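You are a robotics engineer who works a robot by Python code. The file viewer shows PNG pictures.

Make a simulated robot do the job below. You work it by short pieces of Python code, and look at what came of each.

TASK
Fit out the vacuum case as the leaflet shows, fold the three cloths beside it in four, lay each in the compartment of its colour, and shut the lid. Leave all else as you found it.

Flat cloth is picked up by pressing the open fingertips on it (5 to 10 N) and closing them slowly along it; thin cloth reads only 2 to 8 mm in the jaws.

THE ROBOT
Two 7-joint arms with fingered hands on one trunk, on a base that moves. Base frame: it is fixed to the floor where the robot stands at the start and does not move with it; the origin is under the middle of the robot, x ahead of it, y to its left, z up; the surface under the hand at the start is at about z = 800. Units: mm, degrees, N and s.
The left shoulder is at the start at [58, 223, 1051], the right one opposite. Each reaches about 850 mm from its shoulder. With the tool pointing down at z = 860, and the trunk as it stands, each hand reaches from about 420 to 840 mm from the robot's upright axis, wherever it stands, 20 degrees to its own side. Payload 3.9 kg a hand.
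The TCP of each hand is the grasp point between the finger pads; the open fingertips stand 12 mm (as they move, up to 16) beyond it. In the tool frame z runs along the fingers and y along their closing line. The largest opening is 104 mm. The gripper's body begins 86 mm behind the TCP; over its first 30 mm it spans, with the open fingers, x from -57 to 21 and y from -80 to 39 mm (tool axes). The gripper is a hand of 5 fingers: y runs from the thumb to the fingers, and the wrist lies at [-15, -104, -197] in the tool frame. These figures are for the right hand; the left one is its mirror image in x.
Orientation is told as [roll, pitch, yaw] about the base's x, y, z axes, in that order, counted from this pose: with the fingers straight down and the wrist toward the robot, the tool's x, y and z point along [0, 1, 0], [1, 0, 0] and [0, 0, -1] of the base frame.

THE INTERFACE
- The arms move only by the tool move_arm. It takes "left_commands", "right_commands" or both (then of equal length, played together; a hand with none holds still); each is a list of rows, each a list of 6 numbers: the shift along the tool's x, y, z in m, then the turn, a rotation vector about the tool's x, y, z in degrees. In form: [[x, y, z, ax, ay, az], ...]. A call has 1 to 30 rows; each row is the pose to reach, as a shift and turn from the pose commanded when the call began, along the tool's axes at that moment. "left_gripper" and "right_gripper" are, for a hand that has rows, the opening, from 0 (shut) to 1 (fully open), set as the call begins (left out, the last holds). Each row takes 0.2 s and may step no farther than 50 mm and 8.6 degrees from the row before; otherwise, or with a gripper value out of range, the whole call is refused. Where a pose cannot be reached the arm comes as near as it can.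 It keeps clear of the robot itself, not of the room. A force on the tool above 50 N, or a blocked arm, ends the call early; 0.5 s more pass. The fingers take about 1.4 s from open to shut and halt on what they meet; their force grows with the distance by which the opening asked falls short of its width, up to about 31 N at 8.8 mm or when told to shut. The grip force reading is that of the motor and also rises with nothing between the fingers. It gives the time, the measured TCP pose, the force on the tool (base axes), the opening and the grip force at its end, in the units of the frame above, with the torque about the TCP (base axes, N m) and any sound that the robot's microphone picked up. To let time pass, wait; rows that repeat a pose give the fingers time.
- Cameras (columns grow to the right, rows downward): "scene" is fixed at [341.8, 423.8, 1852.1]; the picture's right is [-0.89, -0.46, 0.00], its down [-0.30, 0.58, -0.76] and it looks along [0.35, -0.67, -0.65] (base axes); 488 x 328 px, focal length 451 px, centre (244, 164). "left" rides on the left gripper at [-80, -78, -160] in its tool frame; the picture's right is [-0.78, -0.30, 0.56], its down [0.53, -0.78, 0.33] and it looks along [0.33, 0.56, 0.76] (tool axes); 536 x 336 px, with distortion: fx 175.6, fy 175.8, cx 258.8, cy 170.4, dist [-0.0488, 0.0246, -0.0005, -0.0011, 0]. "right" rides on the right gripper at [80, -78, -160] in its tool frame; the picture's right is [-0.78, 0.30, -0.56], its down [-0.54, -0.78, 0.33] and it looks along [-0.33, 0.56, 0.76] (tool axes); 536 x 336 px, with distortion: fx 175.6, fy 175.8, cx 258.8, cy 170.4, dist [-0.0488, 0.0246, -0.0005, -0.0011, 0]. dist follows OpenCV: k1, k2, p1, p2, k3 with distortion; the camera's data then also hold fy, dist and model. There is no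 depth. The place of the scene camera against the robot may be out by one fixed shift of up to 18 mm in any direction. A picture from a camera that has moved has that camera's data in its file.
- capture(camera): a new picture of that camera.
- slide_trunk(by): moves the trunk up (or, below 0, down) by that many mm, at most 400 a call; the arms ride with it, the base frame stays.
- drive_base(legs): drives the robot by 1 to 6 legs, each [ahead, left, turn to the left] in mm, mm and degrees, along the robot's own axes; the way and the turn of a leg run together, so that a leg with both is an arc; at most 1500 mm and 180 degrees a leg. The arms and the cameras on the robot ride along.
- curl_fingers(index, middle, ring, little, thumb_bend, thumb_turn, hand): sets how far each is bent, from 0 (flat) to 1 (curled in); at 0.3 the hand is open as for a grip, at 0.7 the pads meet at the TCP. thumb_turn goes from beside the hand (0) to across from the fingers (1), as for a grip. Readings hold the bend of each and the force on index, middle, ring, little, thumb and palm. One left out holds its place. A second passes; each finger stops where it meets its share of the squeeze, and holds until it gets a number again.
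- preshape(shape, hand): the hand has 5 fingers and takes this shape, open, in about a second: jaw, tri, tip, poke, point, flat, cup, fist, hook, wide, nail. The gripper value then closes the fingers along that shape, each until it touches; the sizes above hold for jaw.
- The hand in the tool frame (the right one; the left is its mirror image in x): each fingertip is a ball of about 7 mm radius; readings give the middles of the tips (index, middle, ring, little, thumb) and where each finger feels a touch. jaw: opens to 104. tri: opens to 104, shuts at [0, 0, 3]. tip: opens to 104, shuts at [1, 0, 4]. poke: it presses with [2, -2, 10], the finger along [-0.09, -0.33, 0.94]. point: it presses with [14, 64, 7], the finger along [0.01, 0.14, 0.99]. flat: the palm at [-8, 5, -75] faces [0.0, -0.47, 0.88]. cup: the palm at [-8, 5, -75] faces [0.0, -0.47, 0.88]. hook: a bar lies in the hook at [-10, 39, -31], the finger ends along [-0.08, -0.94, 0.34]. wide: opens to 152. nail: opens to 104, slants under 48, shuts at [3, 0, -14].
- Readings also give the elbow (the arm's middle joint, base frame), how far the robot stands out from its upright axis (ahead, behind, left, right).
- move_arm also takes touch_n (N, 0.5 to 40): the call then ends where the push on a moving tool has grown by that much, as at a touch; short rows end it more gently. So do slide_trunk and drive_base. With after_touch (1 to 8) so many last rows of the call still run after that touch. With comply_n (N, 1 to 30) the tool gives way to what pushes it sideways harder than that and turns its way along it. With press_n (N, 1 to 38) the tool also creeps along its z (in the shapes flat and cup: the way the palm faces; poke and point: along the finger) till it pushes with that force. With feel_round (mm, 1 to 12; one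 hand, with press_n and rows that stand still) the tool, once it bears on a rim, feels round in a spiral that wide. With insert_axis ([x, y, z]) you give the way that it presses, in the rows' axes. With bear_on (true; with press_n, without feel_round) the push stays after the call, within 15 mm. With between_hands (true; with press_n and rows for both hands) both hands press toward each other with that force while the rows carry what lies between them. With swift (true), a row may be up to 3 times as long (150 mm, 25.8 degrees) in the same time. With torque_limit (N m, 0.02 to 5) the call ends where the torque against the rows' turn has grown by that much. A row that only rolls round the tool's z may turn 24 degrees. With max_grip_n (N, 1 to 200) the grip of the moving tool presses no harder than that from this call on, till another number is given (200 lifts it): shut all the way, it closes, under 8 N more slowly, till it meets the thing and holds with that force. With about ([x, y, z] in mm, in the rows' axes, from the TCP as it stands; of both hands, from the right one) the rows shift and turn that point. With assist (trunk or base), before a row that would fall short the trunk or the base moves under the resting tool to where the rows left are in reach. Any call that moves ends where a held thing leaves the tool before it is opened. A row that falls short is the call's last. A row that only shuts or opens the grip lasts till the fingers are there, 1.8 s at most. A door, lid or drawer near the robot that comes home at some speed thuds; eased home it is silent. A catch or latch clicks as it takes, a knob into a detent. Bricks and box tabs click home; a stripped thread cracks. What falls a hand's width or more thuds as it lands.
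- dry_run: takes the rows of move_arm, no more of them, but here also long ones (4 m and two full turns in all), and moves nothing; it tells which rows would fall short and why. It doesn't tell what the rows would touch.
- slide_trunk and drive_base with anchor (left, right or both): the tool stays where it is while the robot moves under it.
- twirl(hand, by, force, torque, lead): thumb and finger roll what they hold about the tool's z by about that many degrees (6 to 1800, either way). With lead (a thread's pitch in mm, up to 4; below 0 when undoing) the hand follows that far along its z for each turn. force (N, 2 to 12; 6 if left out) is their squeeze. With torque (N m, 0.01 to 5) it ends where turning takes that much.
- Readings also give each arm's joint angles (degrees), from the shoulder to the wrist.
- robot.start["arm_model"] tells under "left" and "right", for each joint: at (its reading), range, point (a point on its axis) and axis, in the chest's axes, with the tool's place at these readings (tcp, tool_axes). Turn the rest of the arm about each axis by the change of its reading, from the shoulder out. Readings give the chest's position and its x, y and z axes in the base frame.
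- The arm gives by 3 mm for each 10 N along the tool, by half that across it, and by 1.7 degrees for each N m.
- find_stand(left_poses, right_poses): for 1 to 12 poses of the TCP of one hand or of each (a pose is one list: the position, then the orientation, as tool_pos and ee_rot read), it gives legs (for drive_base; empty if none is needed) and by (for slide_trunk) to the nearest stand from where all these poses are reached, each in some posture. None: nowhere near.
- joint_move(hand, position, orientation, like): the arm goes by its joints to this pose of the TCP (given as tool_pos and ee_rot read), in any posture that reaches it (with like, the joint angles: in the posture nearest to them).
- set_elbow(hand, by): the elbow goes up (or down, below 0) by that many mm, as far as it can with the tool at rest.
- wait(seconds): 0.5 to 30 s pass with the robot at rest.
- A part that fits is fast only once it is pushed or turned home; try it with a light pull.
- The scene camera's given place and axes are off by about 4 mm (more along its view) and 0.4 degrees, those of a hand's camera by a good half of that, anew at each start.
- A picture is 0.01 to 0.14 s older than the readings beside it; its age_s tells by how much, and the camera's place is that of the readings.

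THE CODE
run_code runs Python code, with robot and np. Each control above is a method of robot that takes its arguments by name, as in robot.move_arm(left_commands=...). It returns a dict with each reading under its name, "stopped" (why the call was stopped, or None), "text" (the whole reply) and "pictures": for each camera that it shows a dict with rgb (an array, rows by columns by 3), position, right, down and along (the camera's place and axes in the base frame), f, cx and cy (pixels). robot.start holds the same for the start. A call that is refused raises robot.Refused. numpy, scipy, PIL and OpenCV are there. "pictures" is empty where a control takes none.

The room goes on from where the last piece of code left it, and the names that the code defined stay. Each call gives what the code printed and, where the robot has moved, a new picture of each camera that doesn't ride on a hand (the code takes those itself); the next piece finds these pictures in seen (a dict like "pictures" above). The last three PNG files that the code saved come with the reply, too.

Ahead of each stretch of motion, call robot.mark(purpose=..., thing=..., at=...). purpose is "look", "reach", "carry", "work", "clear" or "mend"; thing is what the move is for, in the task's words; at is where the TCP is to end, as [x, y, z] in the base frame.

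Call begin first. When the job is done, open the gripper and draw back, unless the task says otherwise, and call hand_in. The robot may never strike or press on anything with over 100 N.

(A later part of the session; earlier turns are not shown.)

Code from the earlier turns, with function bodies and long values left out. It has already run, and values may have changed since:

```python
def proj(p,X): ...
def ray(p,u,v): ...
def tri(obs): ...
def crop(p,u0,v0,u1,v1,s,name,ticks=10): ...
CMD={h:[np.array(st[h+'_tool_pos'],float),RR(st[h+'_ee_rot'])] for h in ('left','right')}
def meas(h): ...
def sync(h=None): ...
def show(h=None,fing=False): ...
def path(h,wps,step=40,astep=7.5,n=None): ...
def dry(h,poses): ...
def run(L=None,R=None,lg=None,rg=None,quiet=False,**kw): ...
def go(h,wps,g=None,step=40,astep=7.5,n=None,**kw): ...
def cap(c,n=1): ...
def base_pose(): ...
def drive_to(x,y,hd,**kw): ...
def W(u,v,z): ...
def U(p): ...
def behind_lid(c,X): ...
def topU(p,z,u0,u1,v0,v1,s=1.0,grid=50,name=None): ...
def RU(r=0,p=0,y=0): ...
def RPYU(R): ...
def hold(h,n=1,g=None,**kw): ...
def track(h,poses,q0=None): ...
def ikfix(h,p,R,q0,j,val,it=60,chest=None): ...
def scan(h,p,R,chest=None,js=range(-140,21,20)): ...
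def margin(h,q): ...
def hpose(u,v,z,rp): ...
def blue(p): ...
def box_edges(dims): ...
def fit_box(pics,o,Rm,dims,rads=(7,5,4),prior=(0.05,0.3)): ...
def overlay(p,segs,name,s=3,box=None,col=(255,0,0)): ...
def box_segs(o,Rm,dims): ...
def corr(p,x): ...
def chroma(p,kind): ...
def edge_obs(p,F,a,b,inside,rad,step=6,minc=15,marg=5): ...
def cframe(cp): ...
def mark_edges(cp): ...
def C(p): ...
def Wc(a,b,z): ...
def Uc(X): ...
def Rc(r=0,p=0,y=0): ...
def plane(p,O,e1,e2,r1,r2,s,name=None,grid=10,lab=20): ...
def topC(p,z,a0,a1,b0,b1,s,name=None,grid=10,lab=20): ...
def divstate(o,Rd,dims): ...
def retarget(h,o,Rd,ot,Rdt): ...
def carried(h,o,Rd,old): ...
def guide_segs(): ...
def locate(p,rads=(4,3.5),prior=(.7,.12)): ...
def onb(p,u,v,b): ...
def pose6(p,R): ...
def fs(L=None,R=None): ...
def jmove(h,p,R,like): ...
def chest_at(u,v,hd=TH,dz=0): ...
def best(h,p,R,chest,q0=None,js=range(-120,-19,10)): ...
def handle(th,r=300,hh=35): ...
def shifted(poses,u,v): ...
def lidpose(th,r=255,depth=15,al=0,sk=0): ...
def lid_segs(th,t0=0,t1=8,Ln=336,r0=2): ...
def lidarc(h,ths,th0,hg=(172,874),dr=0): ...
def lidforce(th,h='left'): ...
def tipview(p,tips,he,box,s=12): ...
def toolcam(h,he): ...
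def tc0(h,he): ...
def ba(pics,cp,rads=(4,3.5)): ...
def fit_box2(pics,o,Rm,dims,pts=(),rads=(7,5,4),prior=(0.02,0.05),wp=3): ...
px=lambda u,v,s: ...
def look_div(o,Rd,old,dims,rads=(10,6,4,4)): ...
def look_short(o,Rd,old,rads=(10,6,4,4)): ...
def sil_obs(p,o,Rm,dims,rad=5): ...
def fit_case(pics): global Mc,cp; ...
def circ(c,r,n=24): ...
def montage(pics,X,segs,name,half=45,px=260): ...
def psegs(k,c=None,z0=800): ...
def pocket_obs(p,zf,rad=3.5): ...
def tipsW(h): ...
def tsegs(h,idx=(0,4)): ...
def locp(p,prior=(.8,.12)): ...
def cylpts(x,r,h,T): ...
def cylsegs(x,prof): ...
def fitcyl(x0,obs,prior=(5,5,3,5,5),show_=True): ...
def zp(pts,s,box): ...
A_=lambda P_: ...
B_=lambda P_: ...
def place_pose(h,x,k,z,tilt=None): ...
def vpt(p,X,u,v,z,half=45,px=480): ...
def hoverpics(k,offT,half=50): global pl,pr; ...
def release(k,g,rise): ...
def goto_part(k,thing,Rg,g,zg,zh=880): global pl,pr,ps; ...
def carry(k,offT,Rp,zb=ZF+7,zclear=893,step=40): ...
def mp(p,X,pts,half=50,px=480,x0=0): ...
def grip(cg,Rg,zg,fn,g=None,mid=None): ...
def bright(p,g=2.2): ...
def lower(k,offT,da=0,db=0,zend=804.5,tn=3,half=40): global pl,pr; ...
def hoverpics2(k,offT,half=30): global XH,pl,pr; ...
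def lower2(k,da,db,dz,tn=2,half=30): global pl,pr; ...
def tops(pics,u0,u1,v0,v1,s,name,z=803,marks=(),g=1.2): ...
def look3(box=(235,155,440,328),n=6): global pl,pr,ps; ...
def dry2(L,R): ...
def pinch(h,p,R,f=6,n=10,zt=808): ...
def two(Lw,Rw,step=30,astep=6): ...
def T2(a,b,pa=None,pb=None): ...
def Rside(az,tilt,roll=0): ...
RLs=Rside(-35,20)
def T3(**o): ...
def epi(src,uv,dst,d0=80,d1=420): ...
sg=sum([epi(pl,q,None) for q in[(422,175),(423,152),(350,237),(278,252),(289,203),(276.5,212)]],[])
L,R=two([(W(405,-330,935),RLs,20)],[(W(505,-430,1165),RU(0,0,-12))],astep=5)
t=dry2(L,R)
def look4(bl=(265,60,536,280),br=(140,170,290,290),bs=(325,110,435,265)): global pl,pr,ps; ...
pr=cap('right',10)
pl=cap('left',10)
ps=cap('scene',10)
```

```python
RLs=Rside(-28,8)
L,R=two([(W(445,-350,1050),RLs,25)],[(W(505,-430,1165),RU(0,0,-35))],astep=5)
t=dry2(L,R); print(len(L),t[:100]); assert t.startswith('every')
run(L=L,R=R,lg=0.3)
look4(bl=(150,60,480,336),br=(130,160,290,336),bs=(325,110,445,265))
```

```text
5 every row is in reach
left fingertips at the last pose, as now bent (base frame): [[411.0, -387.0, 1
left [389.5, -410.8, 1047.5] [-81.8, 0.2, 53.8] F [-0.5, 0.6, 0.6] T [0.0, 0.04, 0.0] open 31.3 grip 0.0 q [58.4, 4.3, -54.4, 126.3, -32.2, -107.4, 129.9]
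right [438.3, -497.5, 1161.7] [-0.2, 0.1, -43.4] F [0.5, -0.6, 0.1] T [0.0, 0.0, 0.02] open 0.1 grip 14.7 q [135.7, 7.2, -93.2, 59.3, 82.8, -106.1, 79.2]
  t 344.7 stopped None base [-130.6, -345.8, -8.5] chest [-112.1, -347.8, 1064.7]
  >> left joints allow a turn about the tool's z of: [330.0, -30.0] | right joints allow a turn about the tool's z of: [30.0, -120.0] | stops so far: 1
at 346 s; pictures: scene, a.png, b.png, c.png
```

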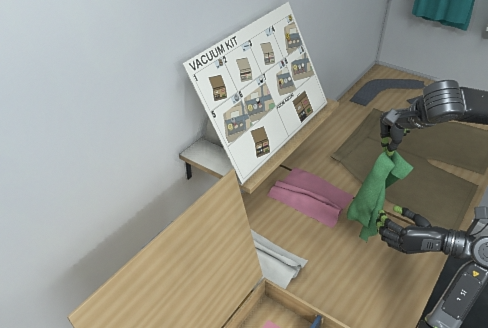

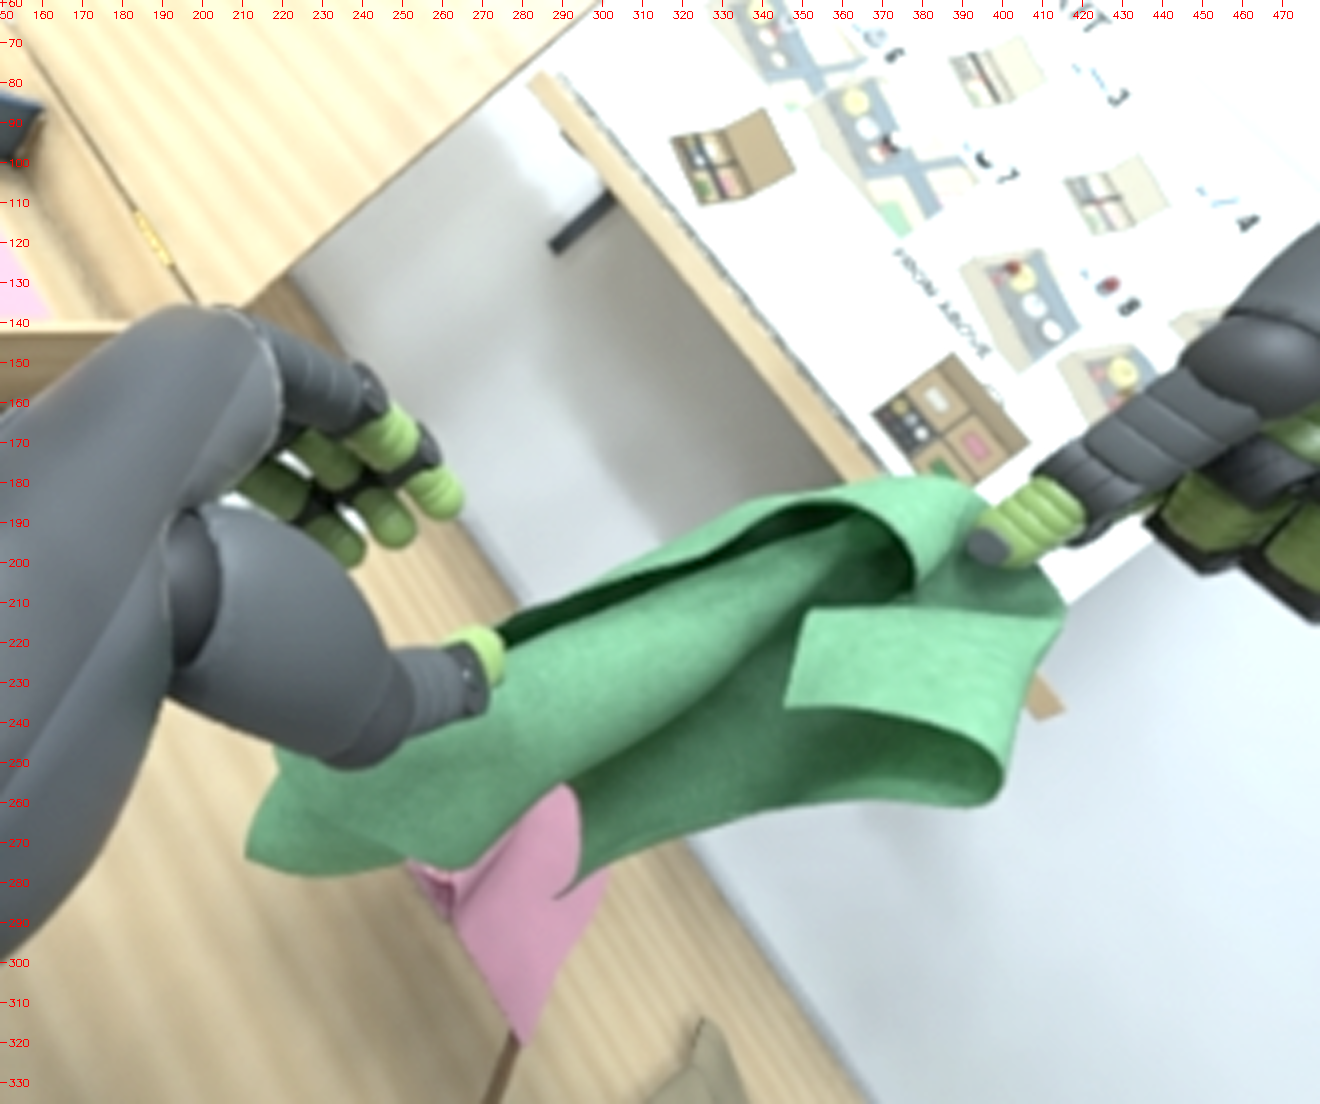

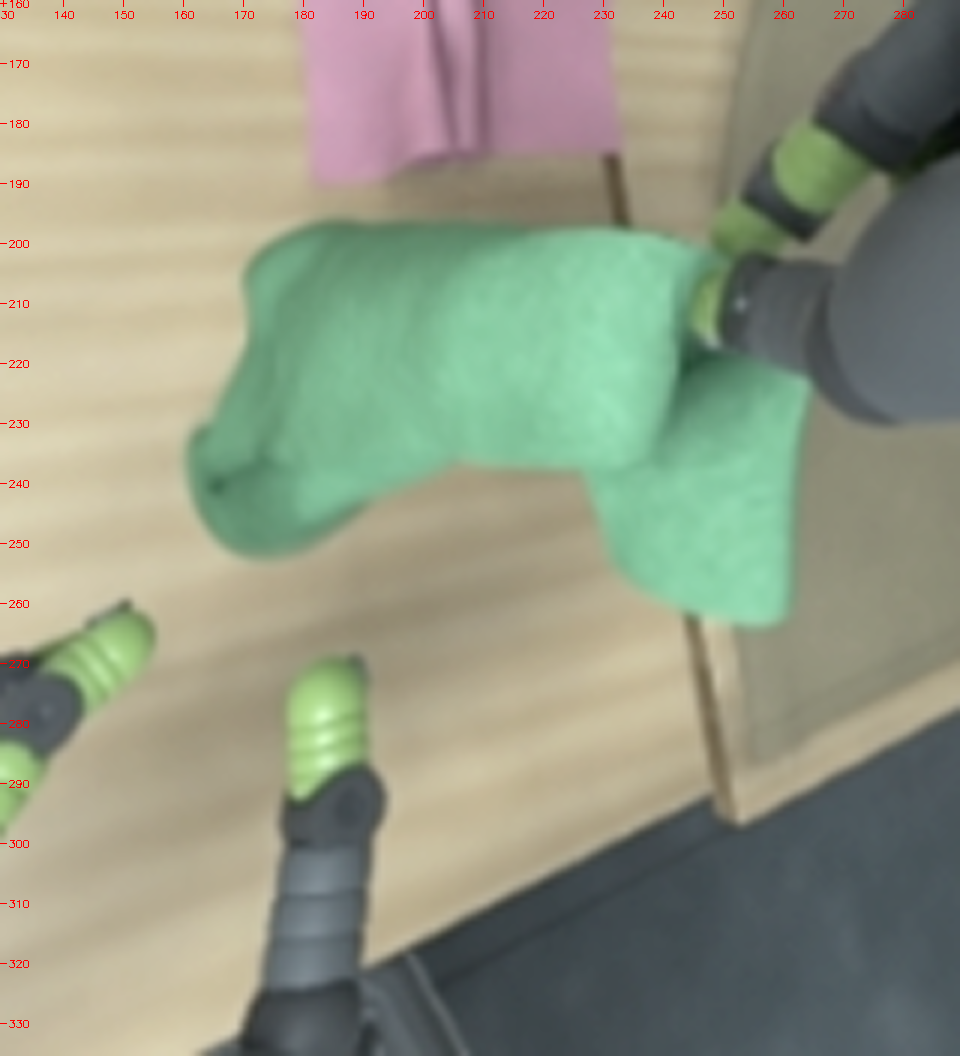

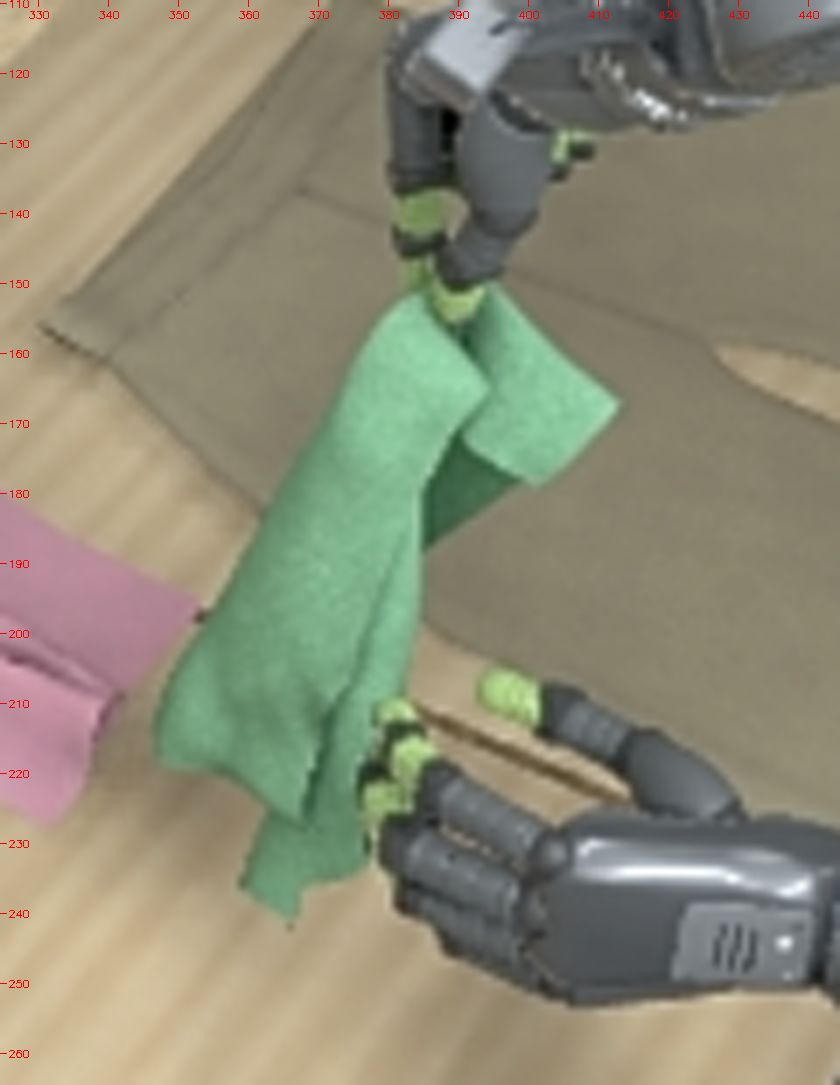

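```python
def curve_hit(src,uv,dst,poly):
    c=C(src); d=ray(c,*uv); T=np.arange(80,420,.5); X=c['position']+T[:,None]*d; q=proj(C(dst),X)
    PP=np.vstack([np.linspace(a,b,40) for a,b in zip(poly[:-1],poly[1:])])
    D=np.linalg.norm(q[:,None]-PP[None],axis=2).min(1); i=np.nanargmin(D); return U(X[i]).round(0),round(D[i],1)
polyR=np.array([(165,240),(169,237.5),(176,236.5),(205,236.3),(233,237)])
polyS=np.array([(367.5,227),(369.5,215),(376,205),(383,186),(385,180),(388,173),(394,165)])
for q in [(275,213),(290,208.5),(305,204),(325,197.5),(338,189.5),(350,185.5),(365,188),(375,197)]:
    print(q,curve_hit(pl,q,pr,polyR),curve_hit(pl,q,ps,polyS))
print('NL',T3(s=(367.5,227),r=(165,240)))
print('flute front',T3(s=(377,234),r=(174,252)))
print([U(t).round() for t in tipsW('left')])
```

```text
(275, 213) (array([ 487., -372., 1030.]), np.float64(0.2)) (array([ 483., -371., 1033.]), np.float64(0.1))
(290, 208.5) (array([ 485., -377., 1052.]), np.float64(0.2)) (array([ 483., -376., 1053.]), np.float64(0.2))
(305, 204) (array([ 484., -381., 1072.]), np.float64(0.2)) (array([ 482., -381., 1073.]), np.float64(0.1))
(325, 197.5) (array([ 482., -386., 1097.]), np.float64(0.3)) (array([ 482., -386., 1096.]), np.float64(0.1))
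(338, 189.5) (array([ 481., -386., 1113.]), np.float64(0.3)) (array([ 481., -386., 1113.]), np.float64(0.0))
(350, 185.5) (array([ 480., -389., 1125.]), np.float64(0.3)) (array([ 480., -389., 1125.]), np.float64(0.0))
(365, 188) (array([ 478., -397., 1135.]), np.float64(0.4)) (array([ 478., -397., 1135.]), np.float64(0.1))
(375, 197) (array([ 475., -408., 1137.]), np.float64(0.1)) (array([ 477., -409., 1137.]), np.float64(0.1))
NL (array([ 486., -365.,  950.]), array([1.5, 1.5]))
flute front (array([ 461., -382.,  923.]), array([2.2, 2.2]))
[array([ 459., -334., 1053.]), array([ 457., -333., 1036.]), array([ 451., -329., 1020.]), array([ 441., -319., 1007.]), array([ 437., -372., 1047.])]
at 346 s; pictures: none, as the robot has not moved
```

```python
zt=RLs[:,2].copy(); zt[2]=0; zt/=np.linalg.norm(zt); yt=RLs[:,1]
pi_=W(481.5,-386,1106)+zt*11+yt*5
P=path('left',[(pi_-zt*32,RLs,28),(pi_,RLs,11)]); print(dry('left',P)[:60])
run(L=P,lg=0.2)
look4(bl=(170,110,420,310),br=(130,160,290,336),bs=(325,110,445,265))
```

```text
every row is in reach
left fingertips at the last pose, as n
left [432.0, -451.8, 1103.5] [-81.8, 0.2, 53.7] F [-0.3, 0.4, 0.3] T [0.03, 0.02, -0.01] open 22.5 grip 0.1 q [70.4, -1.5, -51.4, 112.3, -25.0, -105.5, 131.0]
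  t 347.9 stopped None base [-130.6, -345.8, -8.5] chest [-111.3, -349.5, 1063.1]
  >> left joints allow a turn about the tool's z of: [360.0, -40.0] | stops so far: 1
at 348 s; pictures: scene, a.png, b.png, c.png
```

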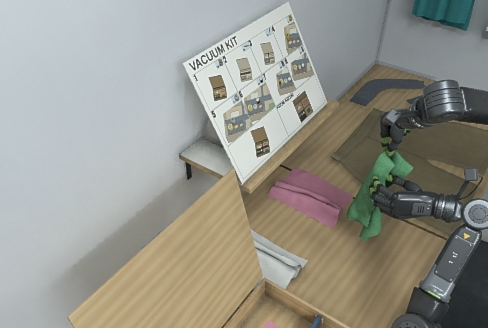

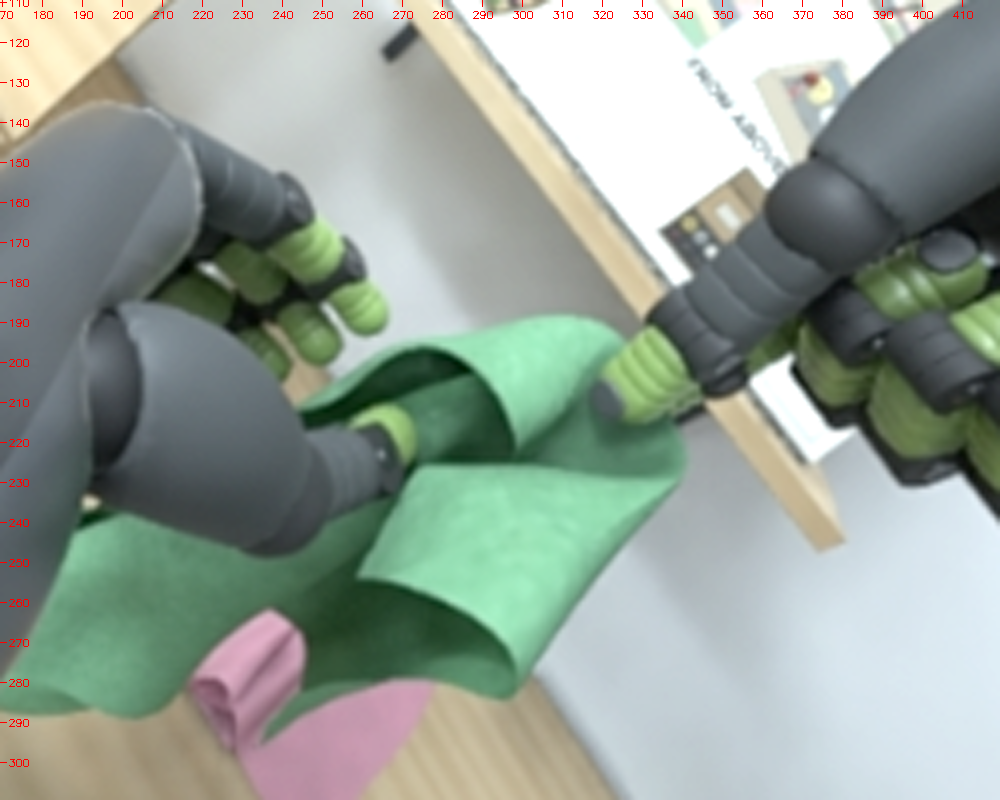

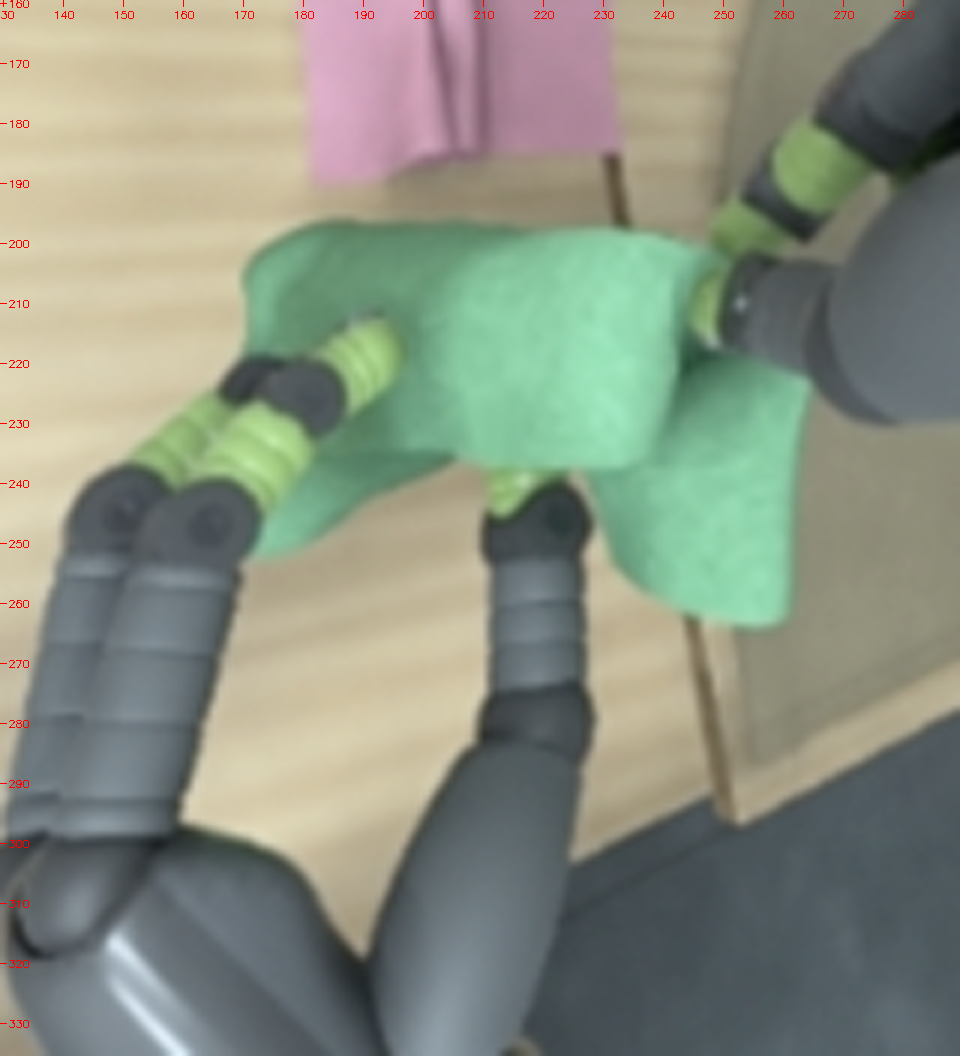

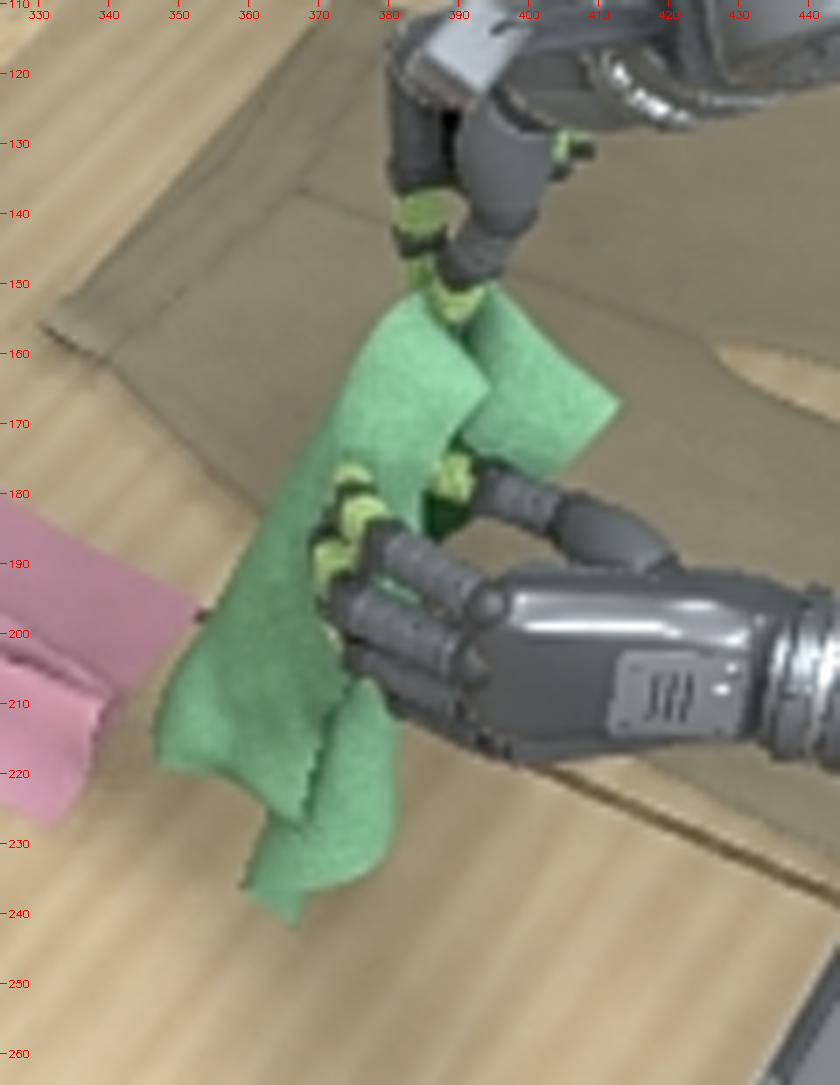

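```python
P=path('left',[(W(497,-374,1060),RLs,12),(W(499,-356,1005),RLs,12)]); print(dry('left',P)[:60])
run(L=P,lg=0.12)
look4(bl=(170,110,420,310),br=(110,160,270,320),bs=(325,130,445,280))
```

```text
every row is in reach
left fingertips at the last pose, as n
left [440.4, -426.2, 1009.9] [-81.8, 0.2, 53.7] F [0.1, 0.2, 0.8] T [-0.02, -0.01, 0.02] open 12.2 grip 0.0 q [58.2, 7.9, -56.1, 116.1, -29.6, -97.2, 139.0]
  t 350.3 stopped stopped in row 9 (left hand): the held thing left the tool; the commanded pose is now the measured one base [-130.6, -345.8, -8.5] chest [-111.7, -349.4, 1063.6]
  >> left joints allow a turn about the tool's z of: [230.0, -70.0] | stops so far: 1 | stopped in row 9 (left hand): the held thing left the tool; the commanded pose is now the measured one
at 353 s; pictures: scene, a.png, b.png, c.png
```

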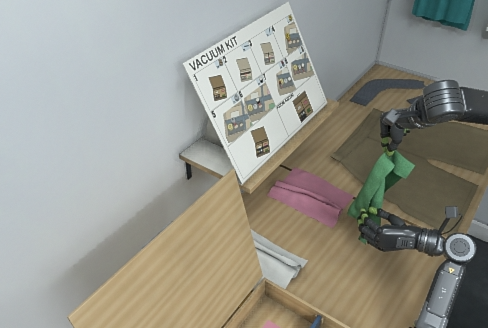

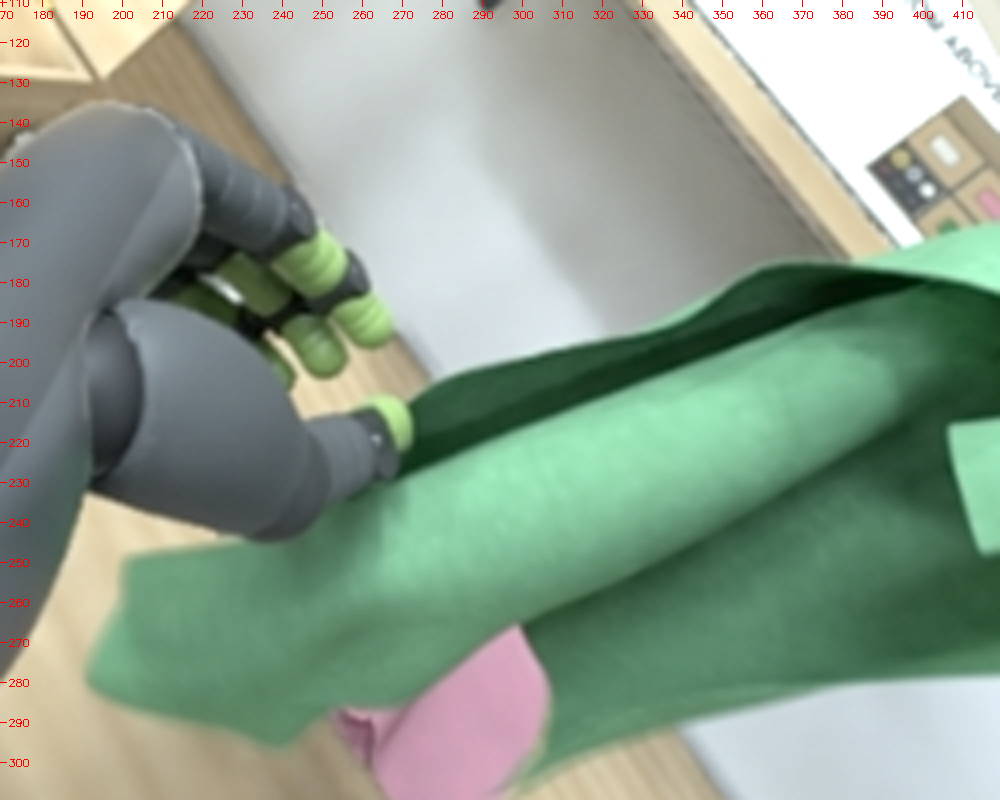

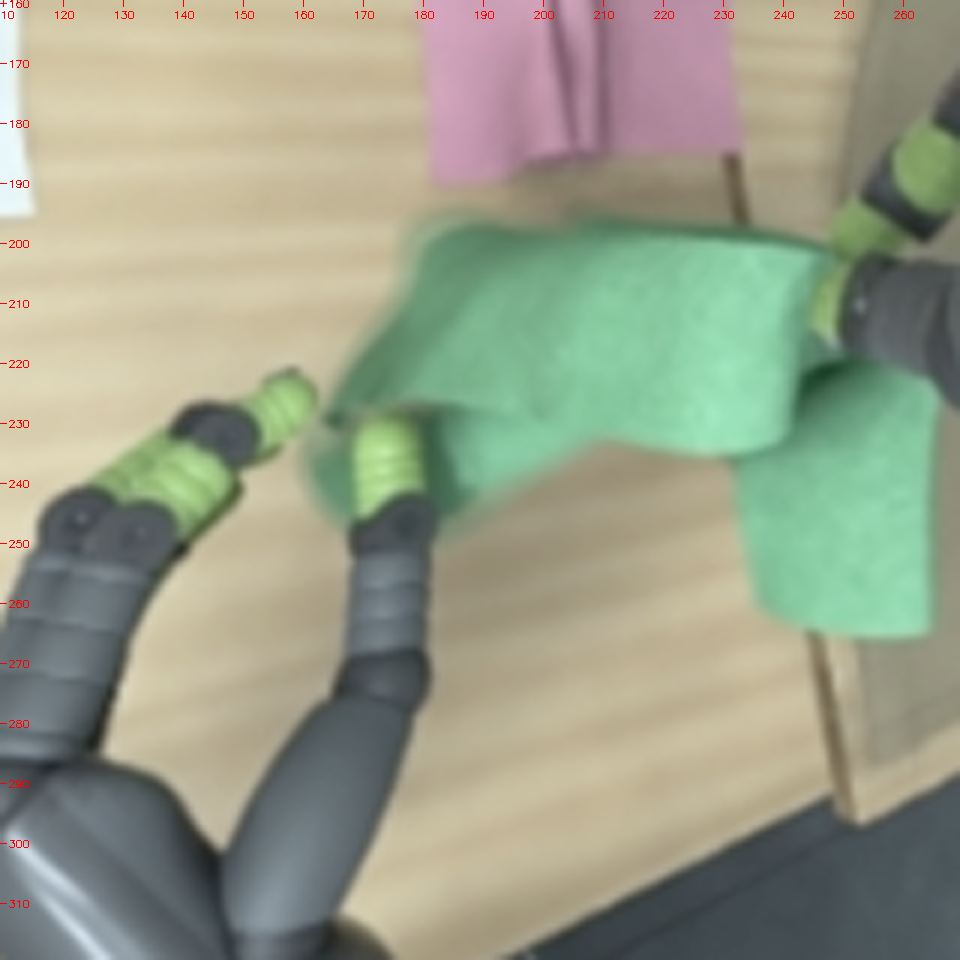

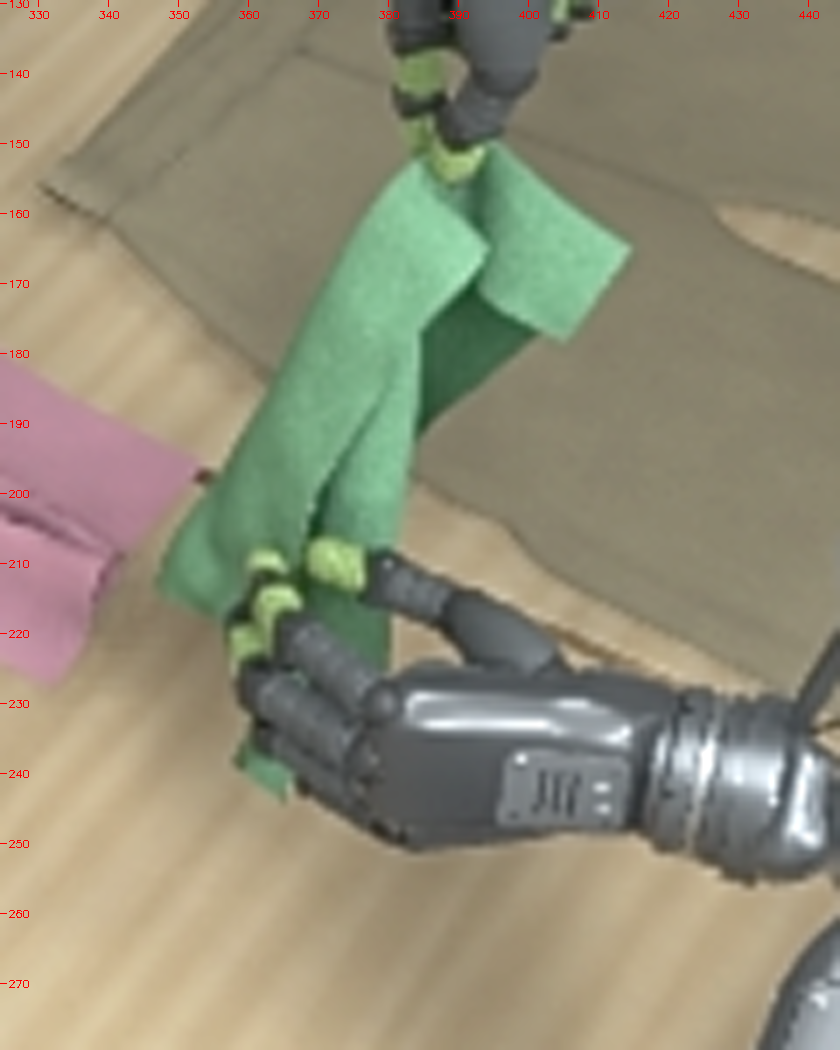

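```python
import time
time.sleep(2)
look4(bl=(170,150,340,310),br=(130,180,230,270),bs=(335,170,405,255))
crop(bright(pl,1.6),190,160,340,300,7,'a.png'); crop(bright(pr,1.3),135,190,225,260,11,'b.png'); crop(bright(ps,1.3),340,175,400,250,13,'c.png')
print([U(t).round() for t in tipsW('left')])
```

```text
[array([ 507., -350., 1016.]), array([ 505., -348.,  998.]), array([ 500., -345.,  983.]), array([ 489., -337.,  969.]), array([ 494., -372., 1010.])]
at 353 s; pictures: a.png, b.png, c.png
```

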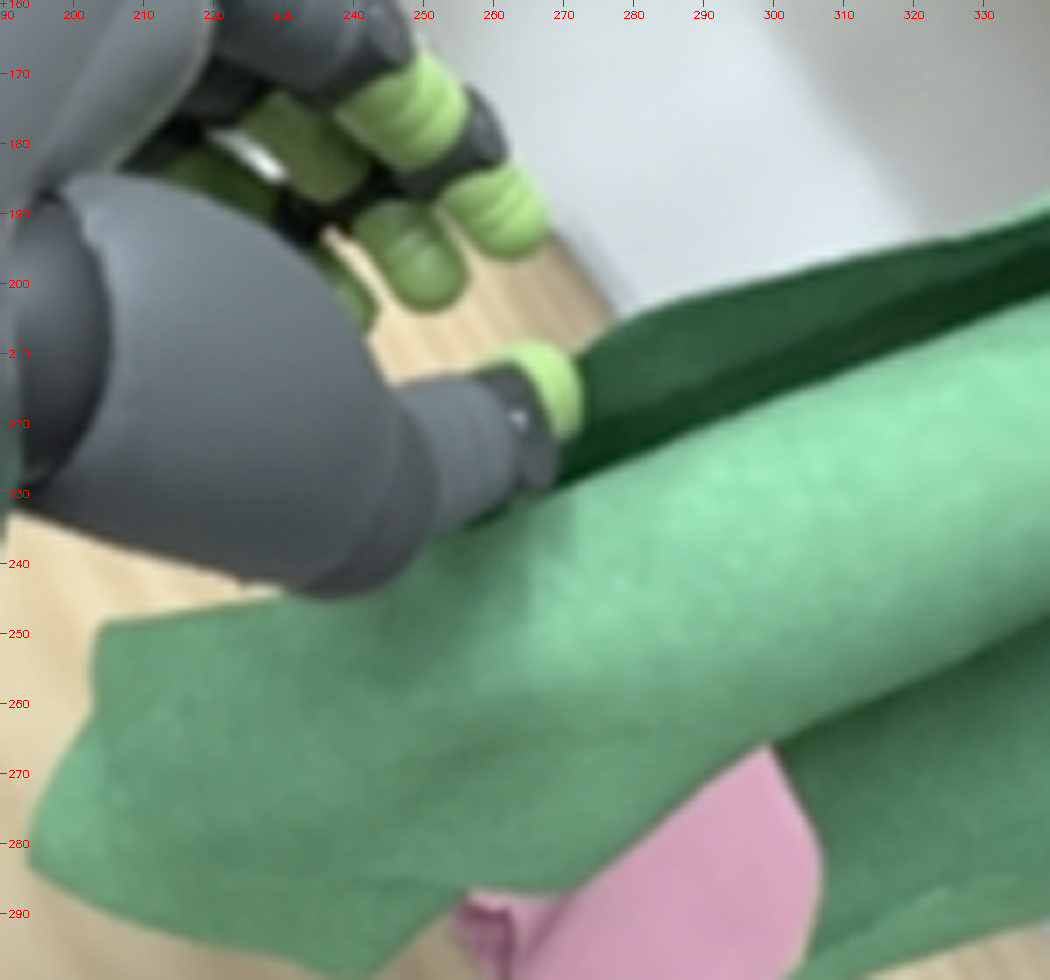

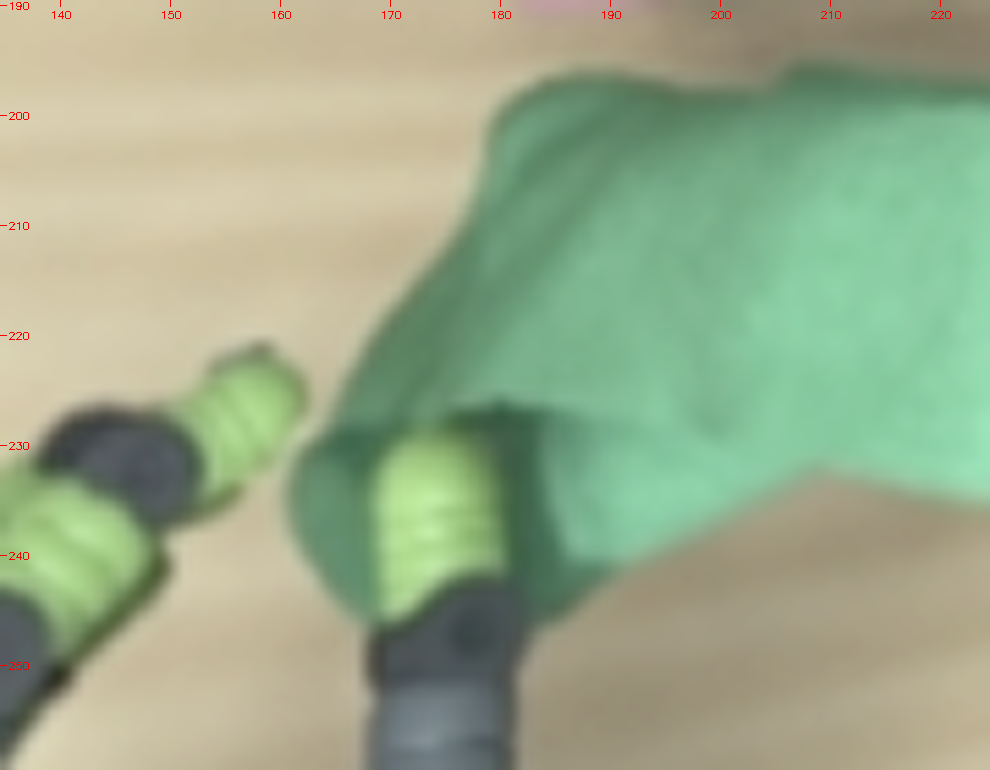

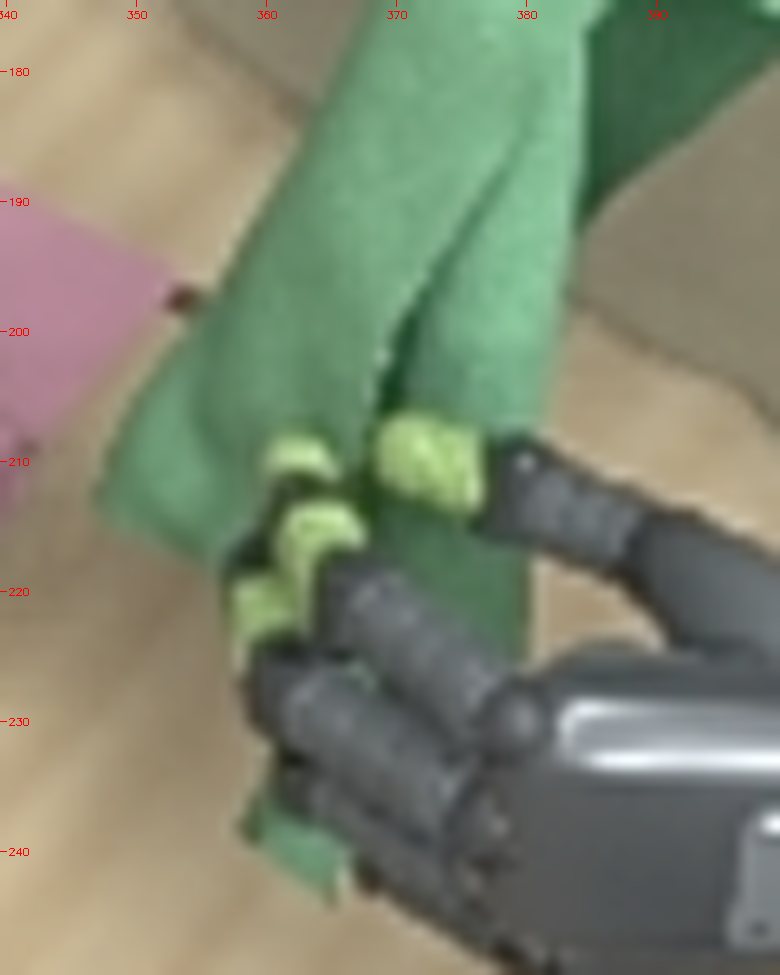

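```python
sync('left'); p0=CMD['left'][0].copy(); print(U(p0))
P=path('left',[(p0-yt*7-zt*2-[0,0,4],RLs,4),(p0-yt*7+zt*10-[0,0,24],RLs,6)])
run(L=P,lg=0.19)
time.sleep(1.5)
pr=cap('right',8); pl=cap('left',8); ps=cap('scene',8)
crop(bright(pl,1.6),190,160,340,300,7,'a.png'); crop(bright(pr,1.3),135,190,225,260,11,'b.png'); crop(bright(ps,1.3),340,175,400,250,13,'c.png')
```

```text
[ 496.68590364 -359.02884721 1009.9       ]
left [444.1, -436.3, 985.5] [-81.8, 0.2, 53.7] F [-0.4, -0.4, 0.3] T [0.02, -0.02, 0.02] open 19.7 grip 0.1 q [55.9, 7.1, -57.8, 113.0, -32.2, -94.5, 141.6]
  t 354.4 stopped None base [-130.6, -345.8, -8.5] chest [-111.6, -349.3, 1063.6]
  >> left joints allow a turn about the tool's z of: [330.0, -70.0] | stops so far: 1
at 355 s; pictures: scene, a.png, b.png, c.png
```

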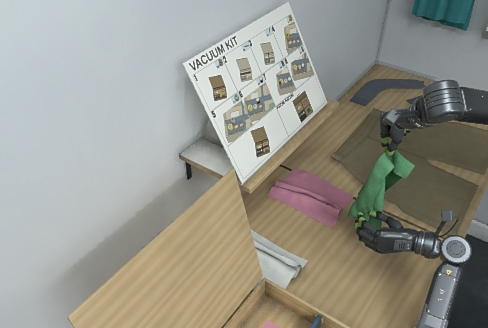

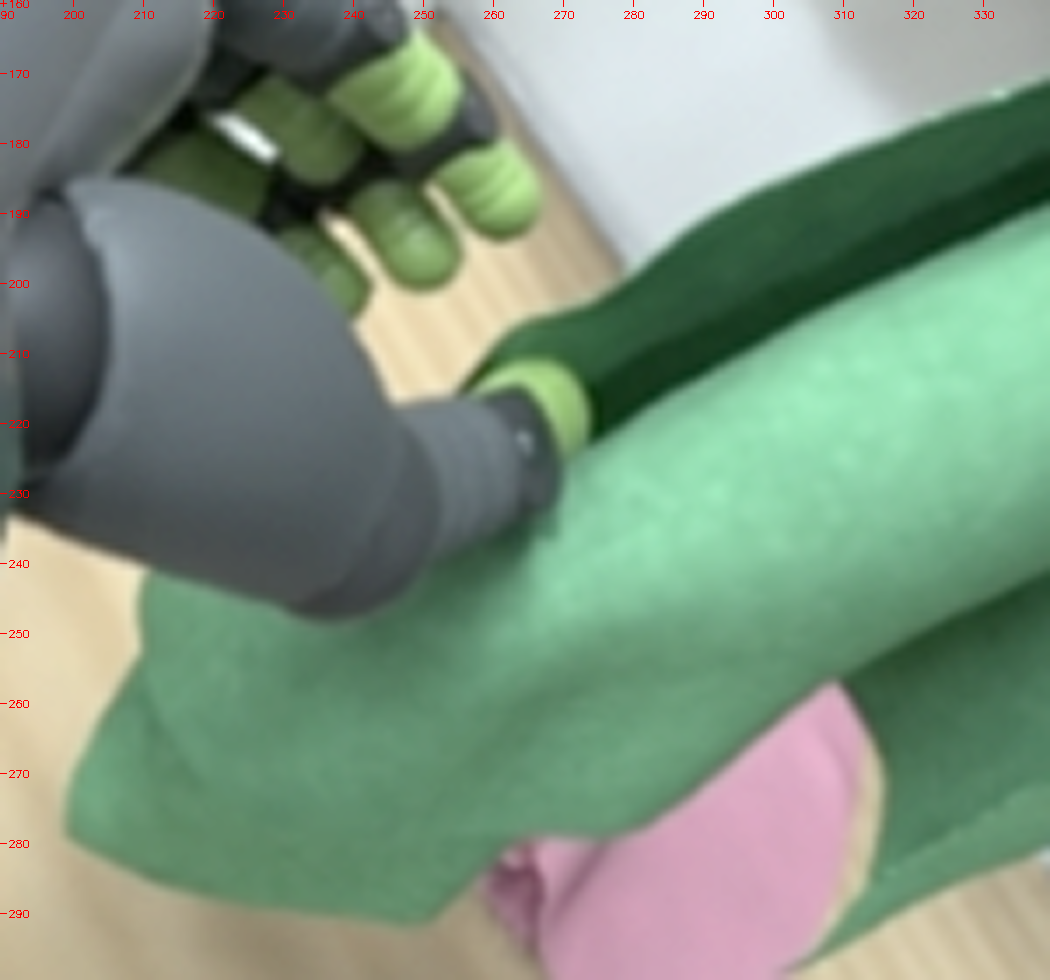

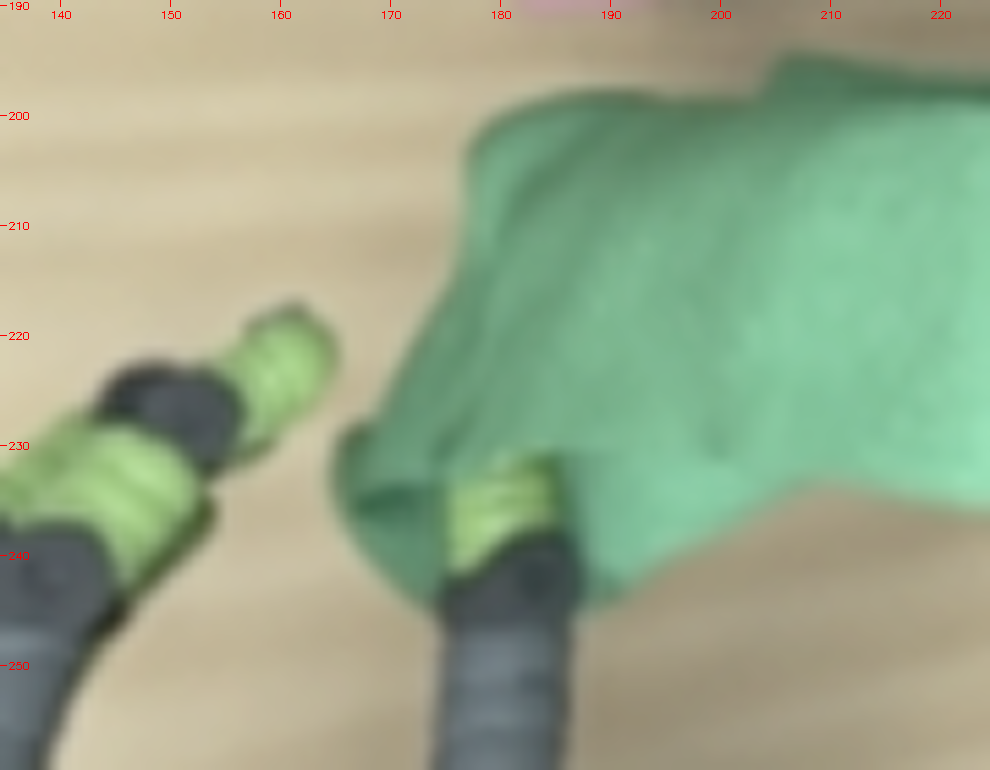

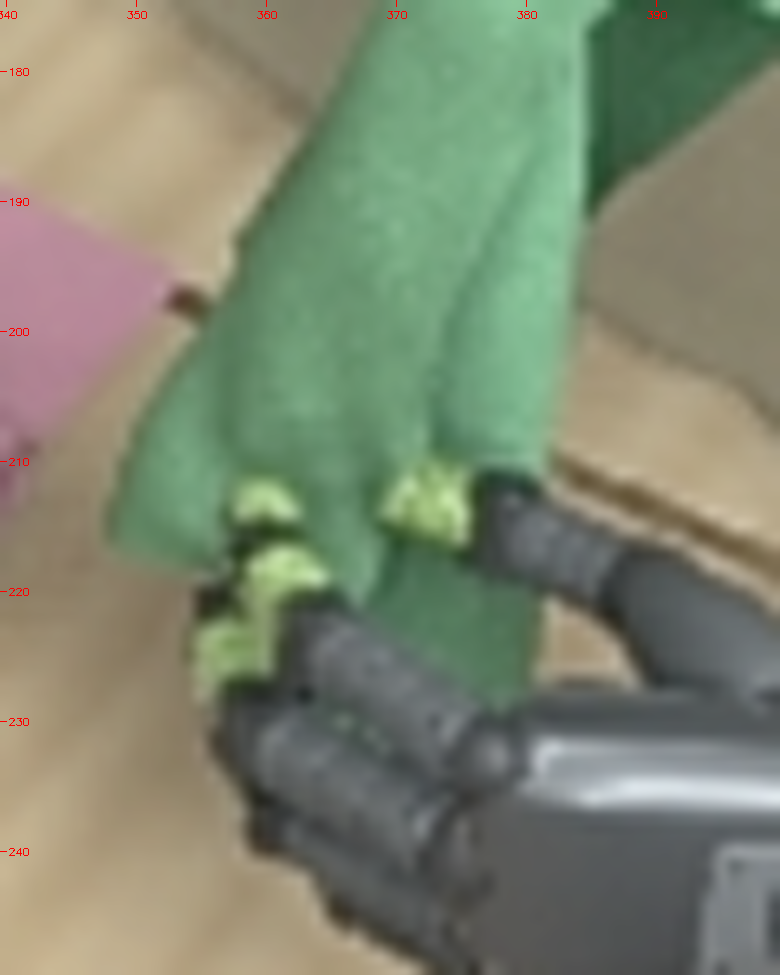

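```python
p0=CMD['left'][0].copy()
run(L=path('left',[(p0+zt*12-yt*1-[0,0,10],RLs,6)]),quiet=True)
pr=cap('right',4); im1=bright(pr,1.3); crop(im1,135,190,225,260,11,'c.png')
hold('left',1,g=0,max_grip_n=20); show('left',True)
pr=cap('right',8); pl=cap('left',8); ps=cap('scene',8)
crop(bright(pl,1.6),190,160,340,300,7,'a.png'); crop(bright(pr,1.3),135,190,225,260,11,'b.png')
```

```text
>> left joints allow a turn about the tool's z of: [330.0, -70.0] | stops so far: 1
left [453.1, -443.9, 974.8] [-81.8, 0.2, 53.7] F [0.6, 0.9, -0.2] T [0.0, -0.02, 0.01] open 0.0 grip 7.5 q [55.6, 6.4, -58.0, 109.8, -32.9, -92.2, 143.0]
  t 357.1 stopped None base [-130.6, -345.8, -8.5] chest [-111.6, -349.3, 1063.6]
  >> left joints allow a turn about the tool's z of: [330.0, -70.0] | stops so far: 1
left [453.1, -443.9, 974.8] [-81.8, 0.2, 53.7] F [0.6, 0.9, -0.2] T [0.0, -0.02, 0.01] open 0.0 grip 7.5 q [55.6, 6.4, -58.0, 109.8, -32.9, -92.2, 143.0]
   tips [[-6.0, 3.5, 3.9], [11.2, 1.7, 5.0], [27.2, -0.6, 1.4], [41.7, 1.6, -12.5], [0.8, -8.8, 3.6]] ff [0.0, 0.0, 0.1, 0.0, 0.0, 0.0] bend [0.71, 0.71, 0.72, 0.72, 0.7, 1.0]
  t 357.1 stopped None base [-130.6, -345.8, -8.5] chest [-111.6, -349.3, 1063.6]
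at 360 s; pictures: scene, c.png, a.png, b.png
```

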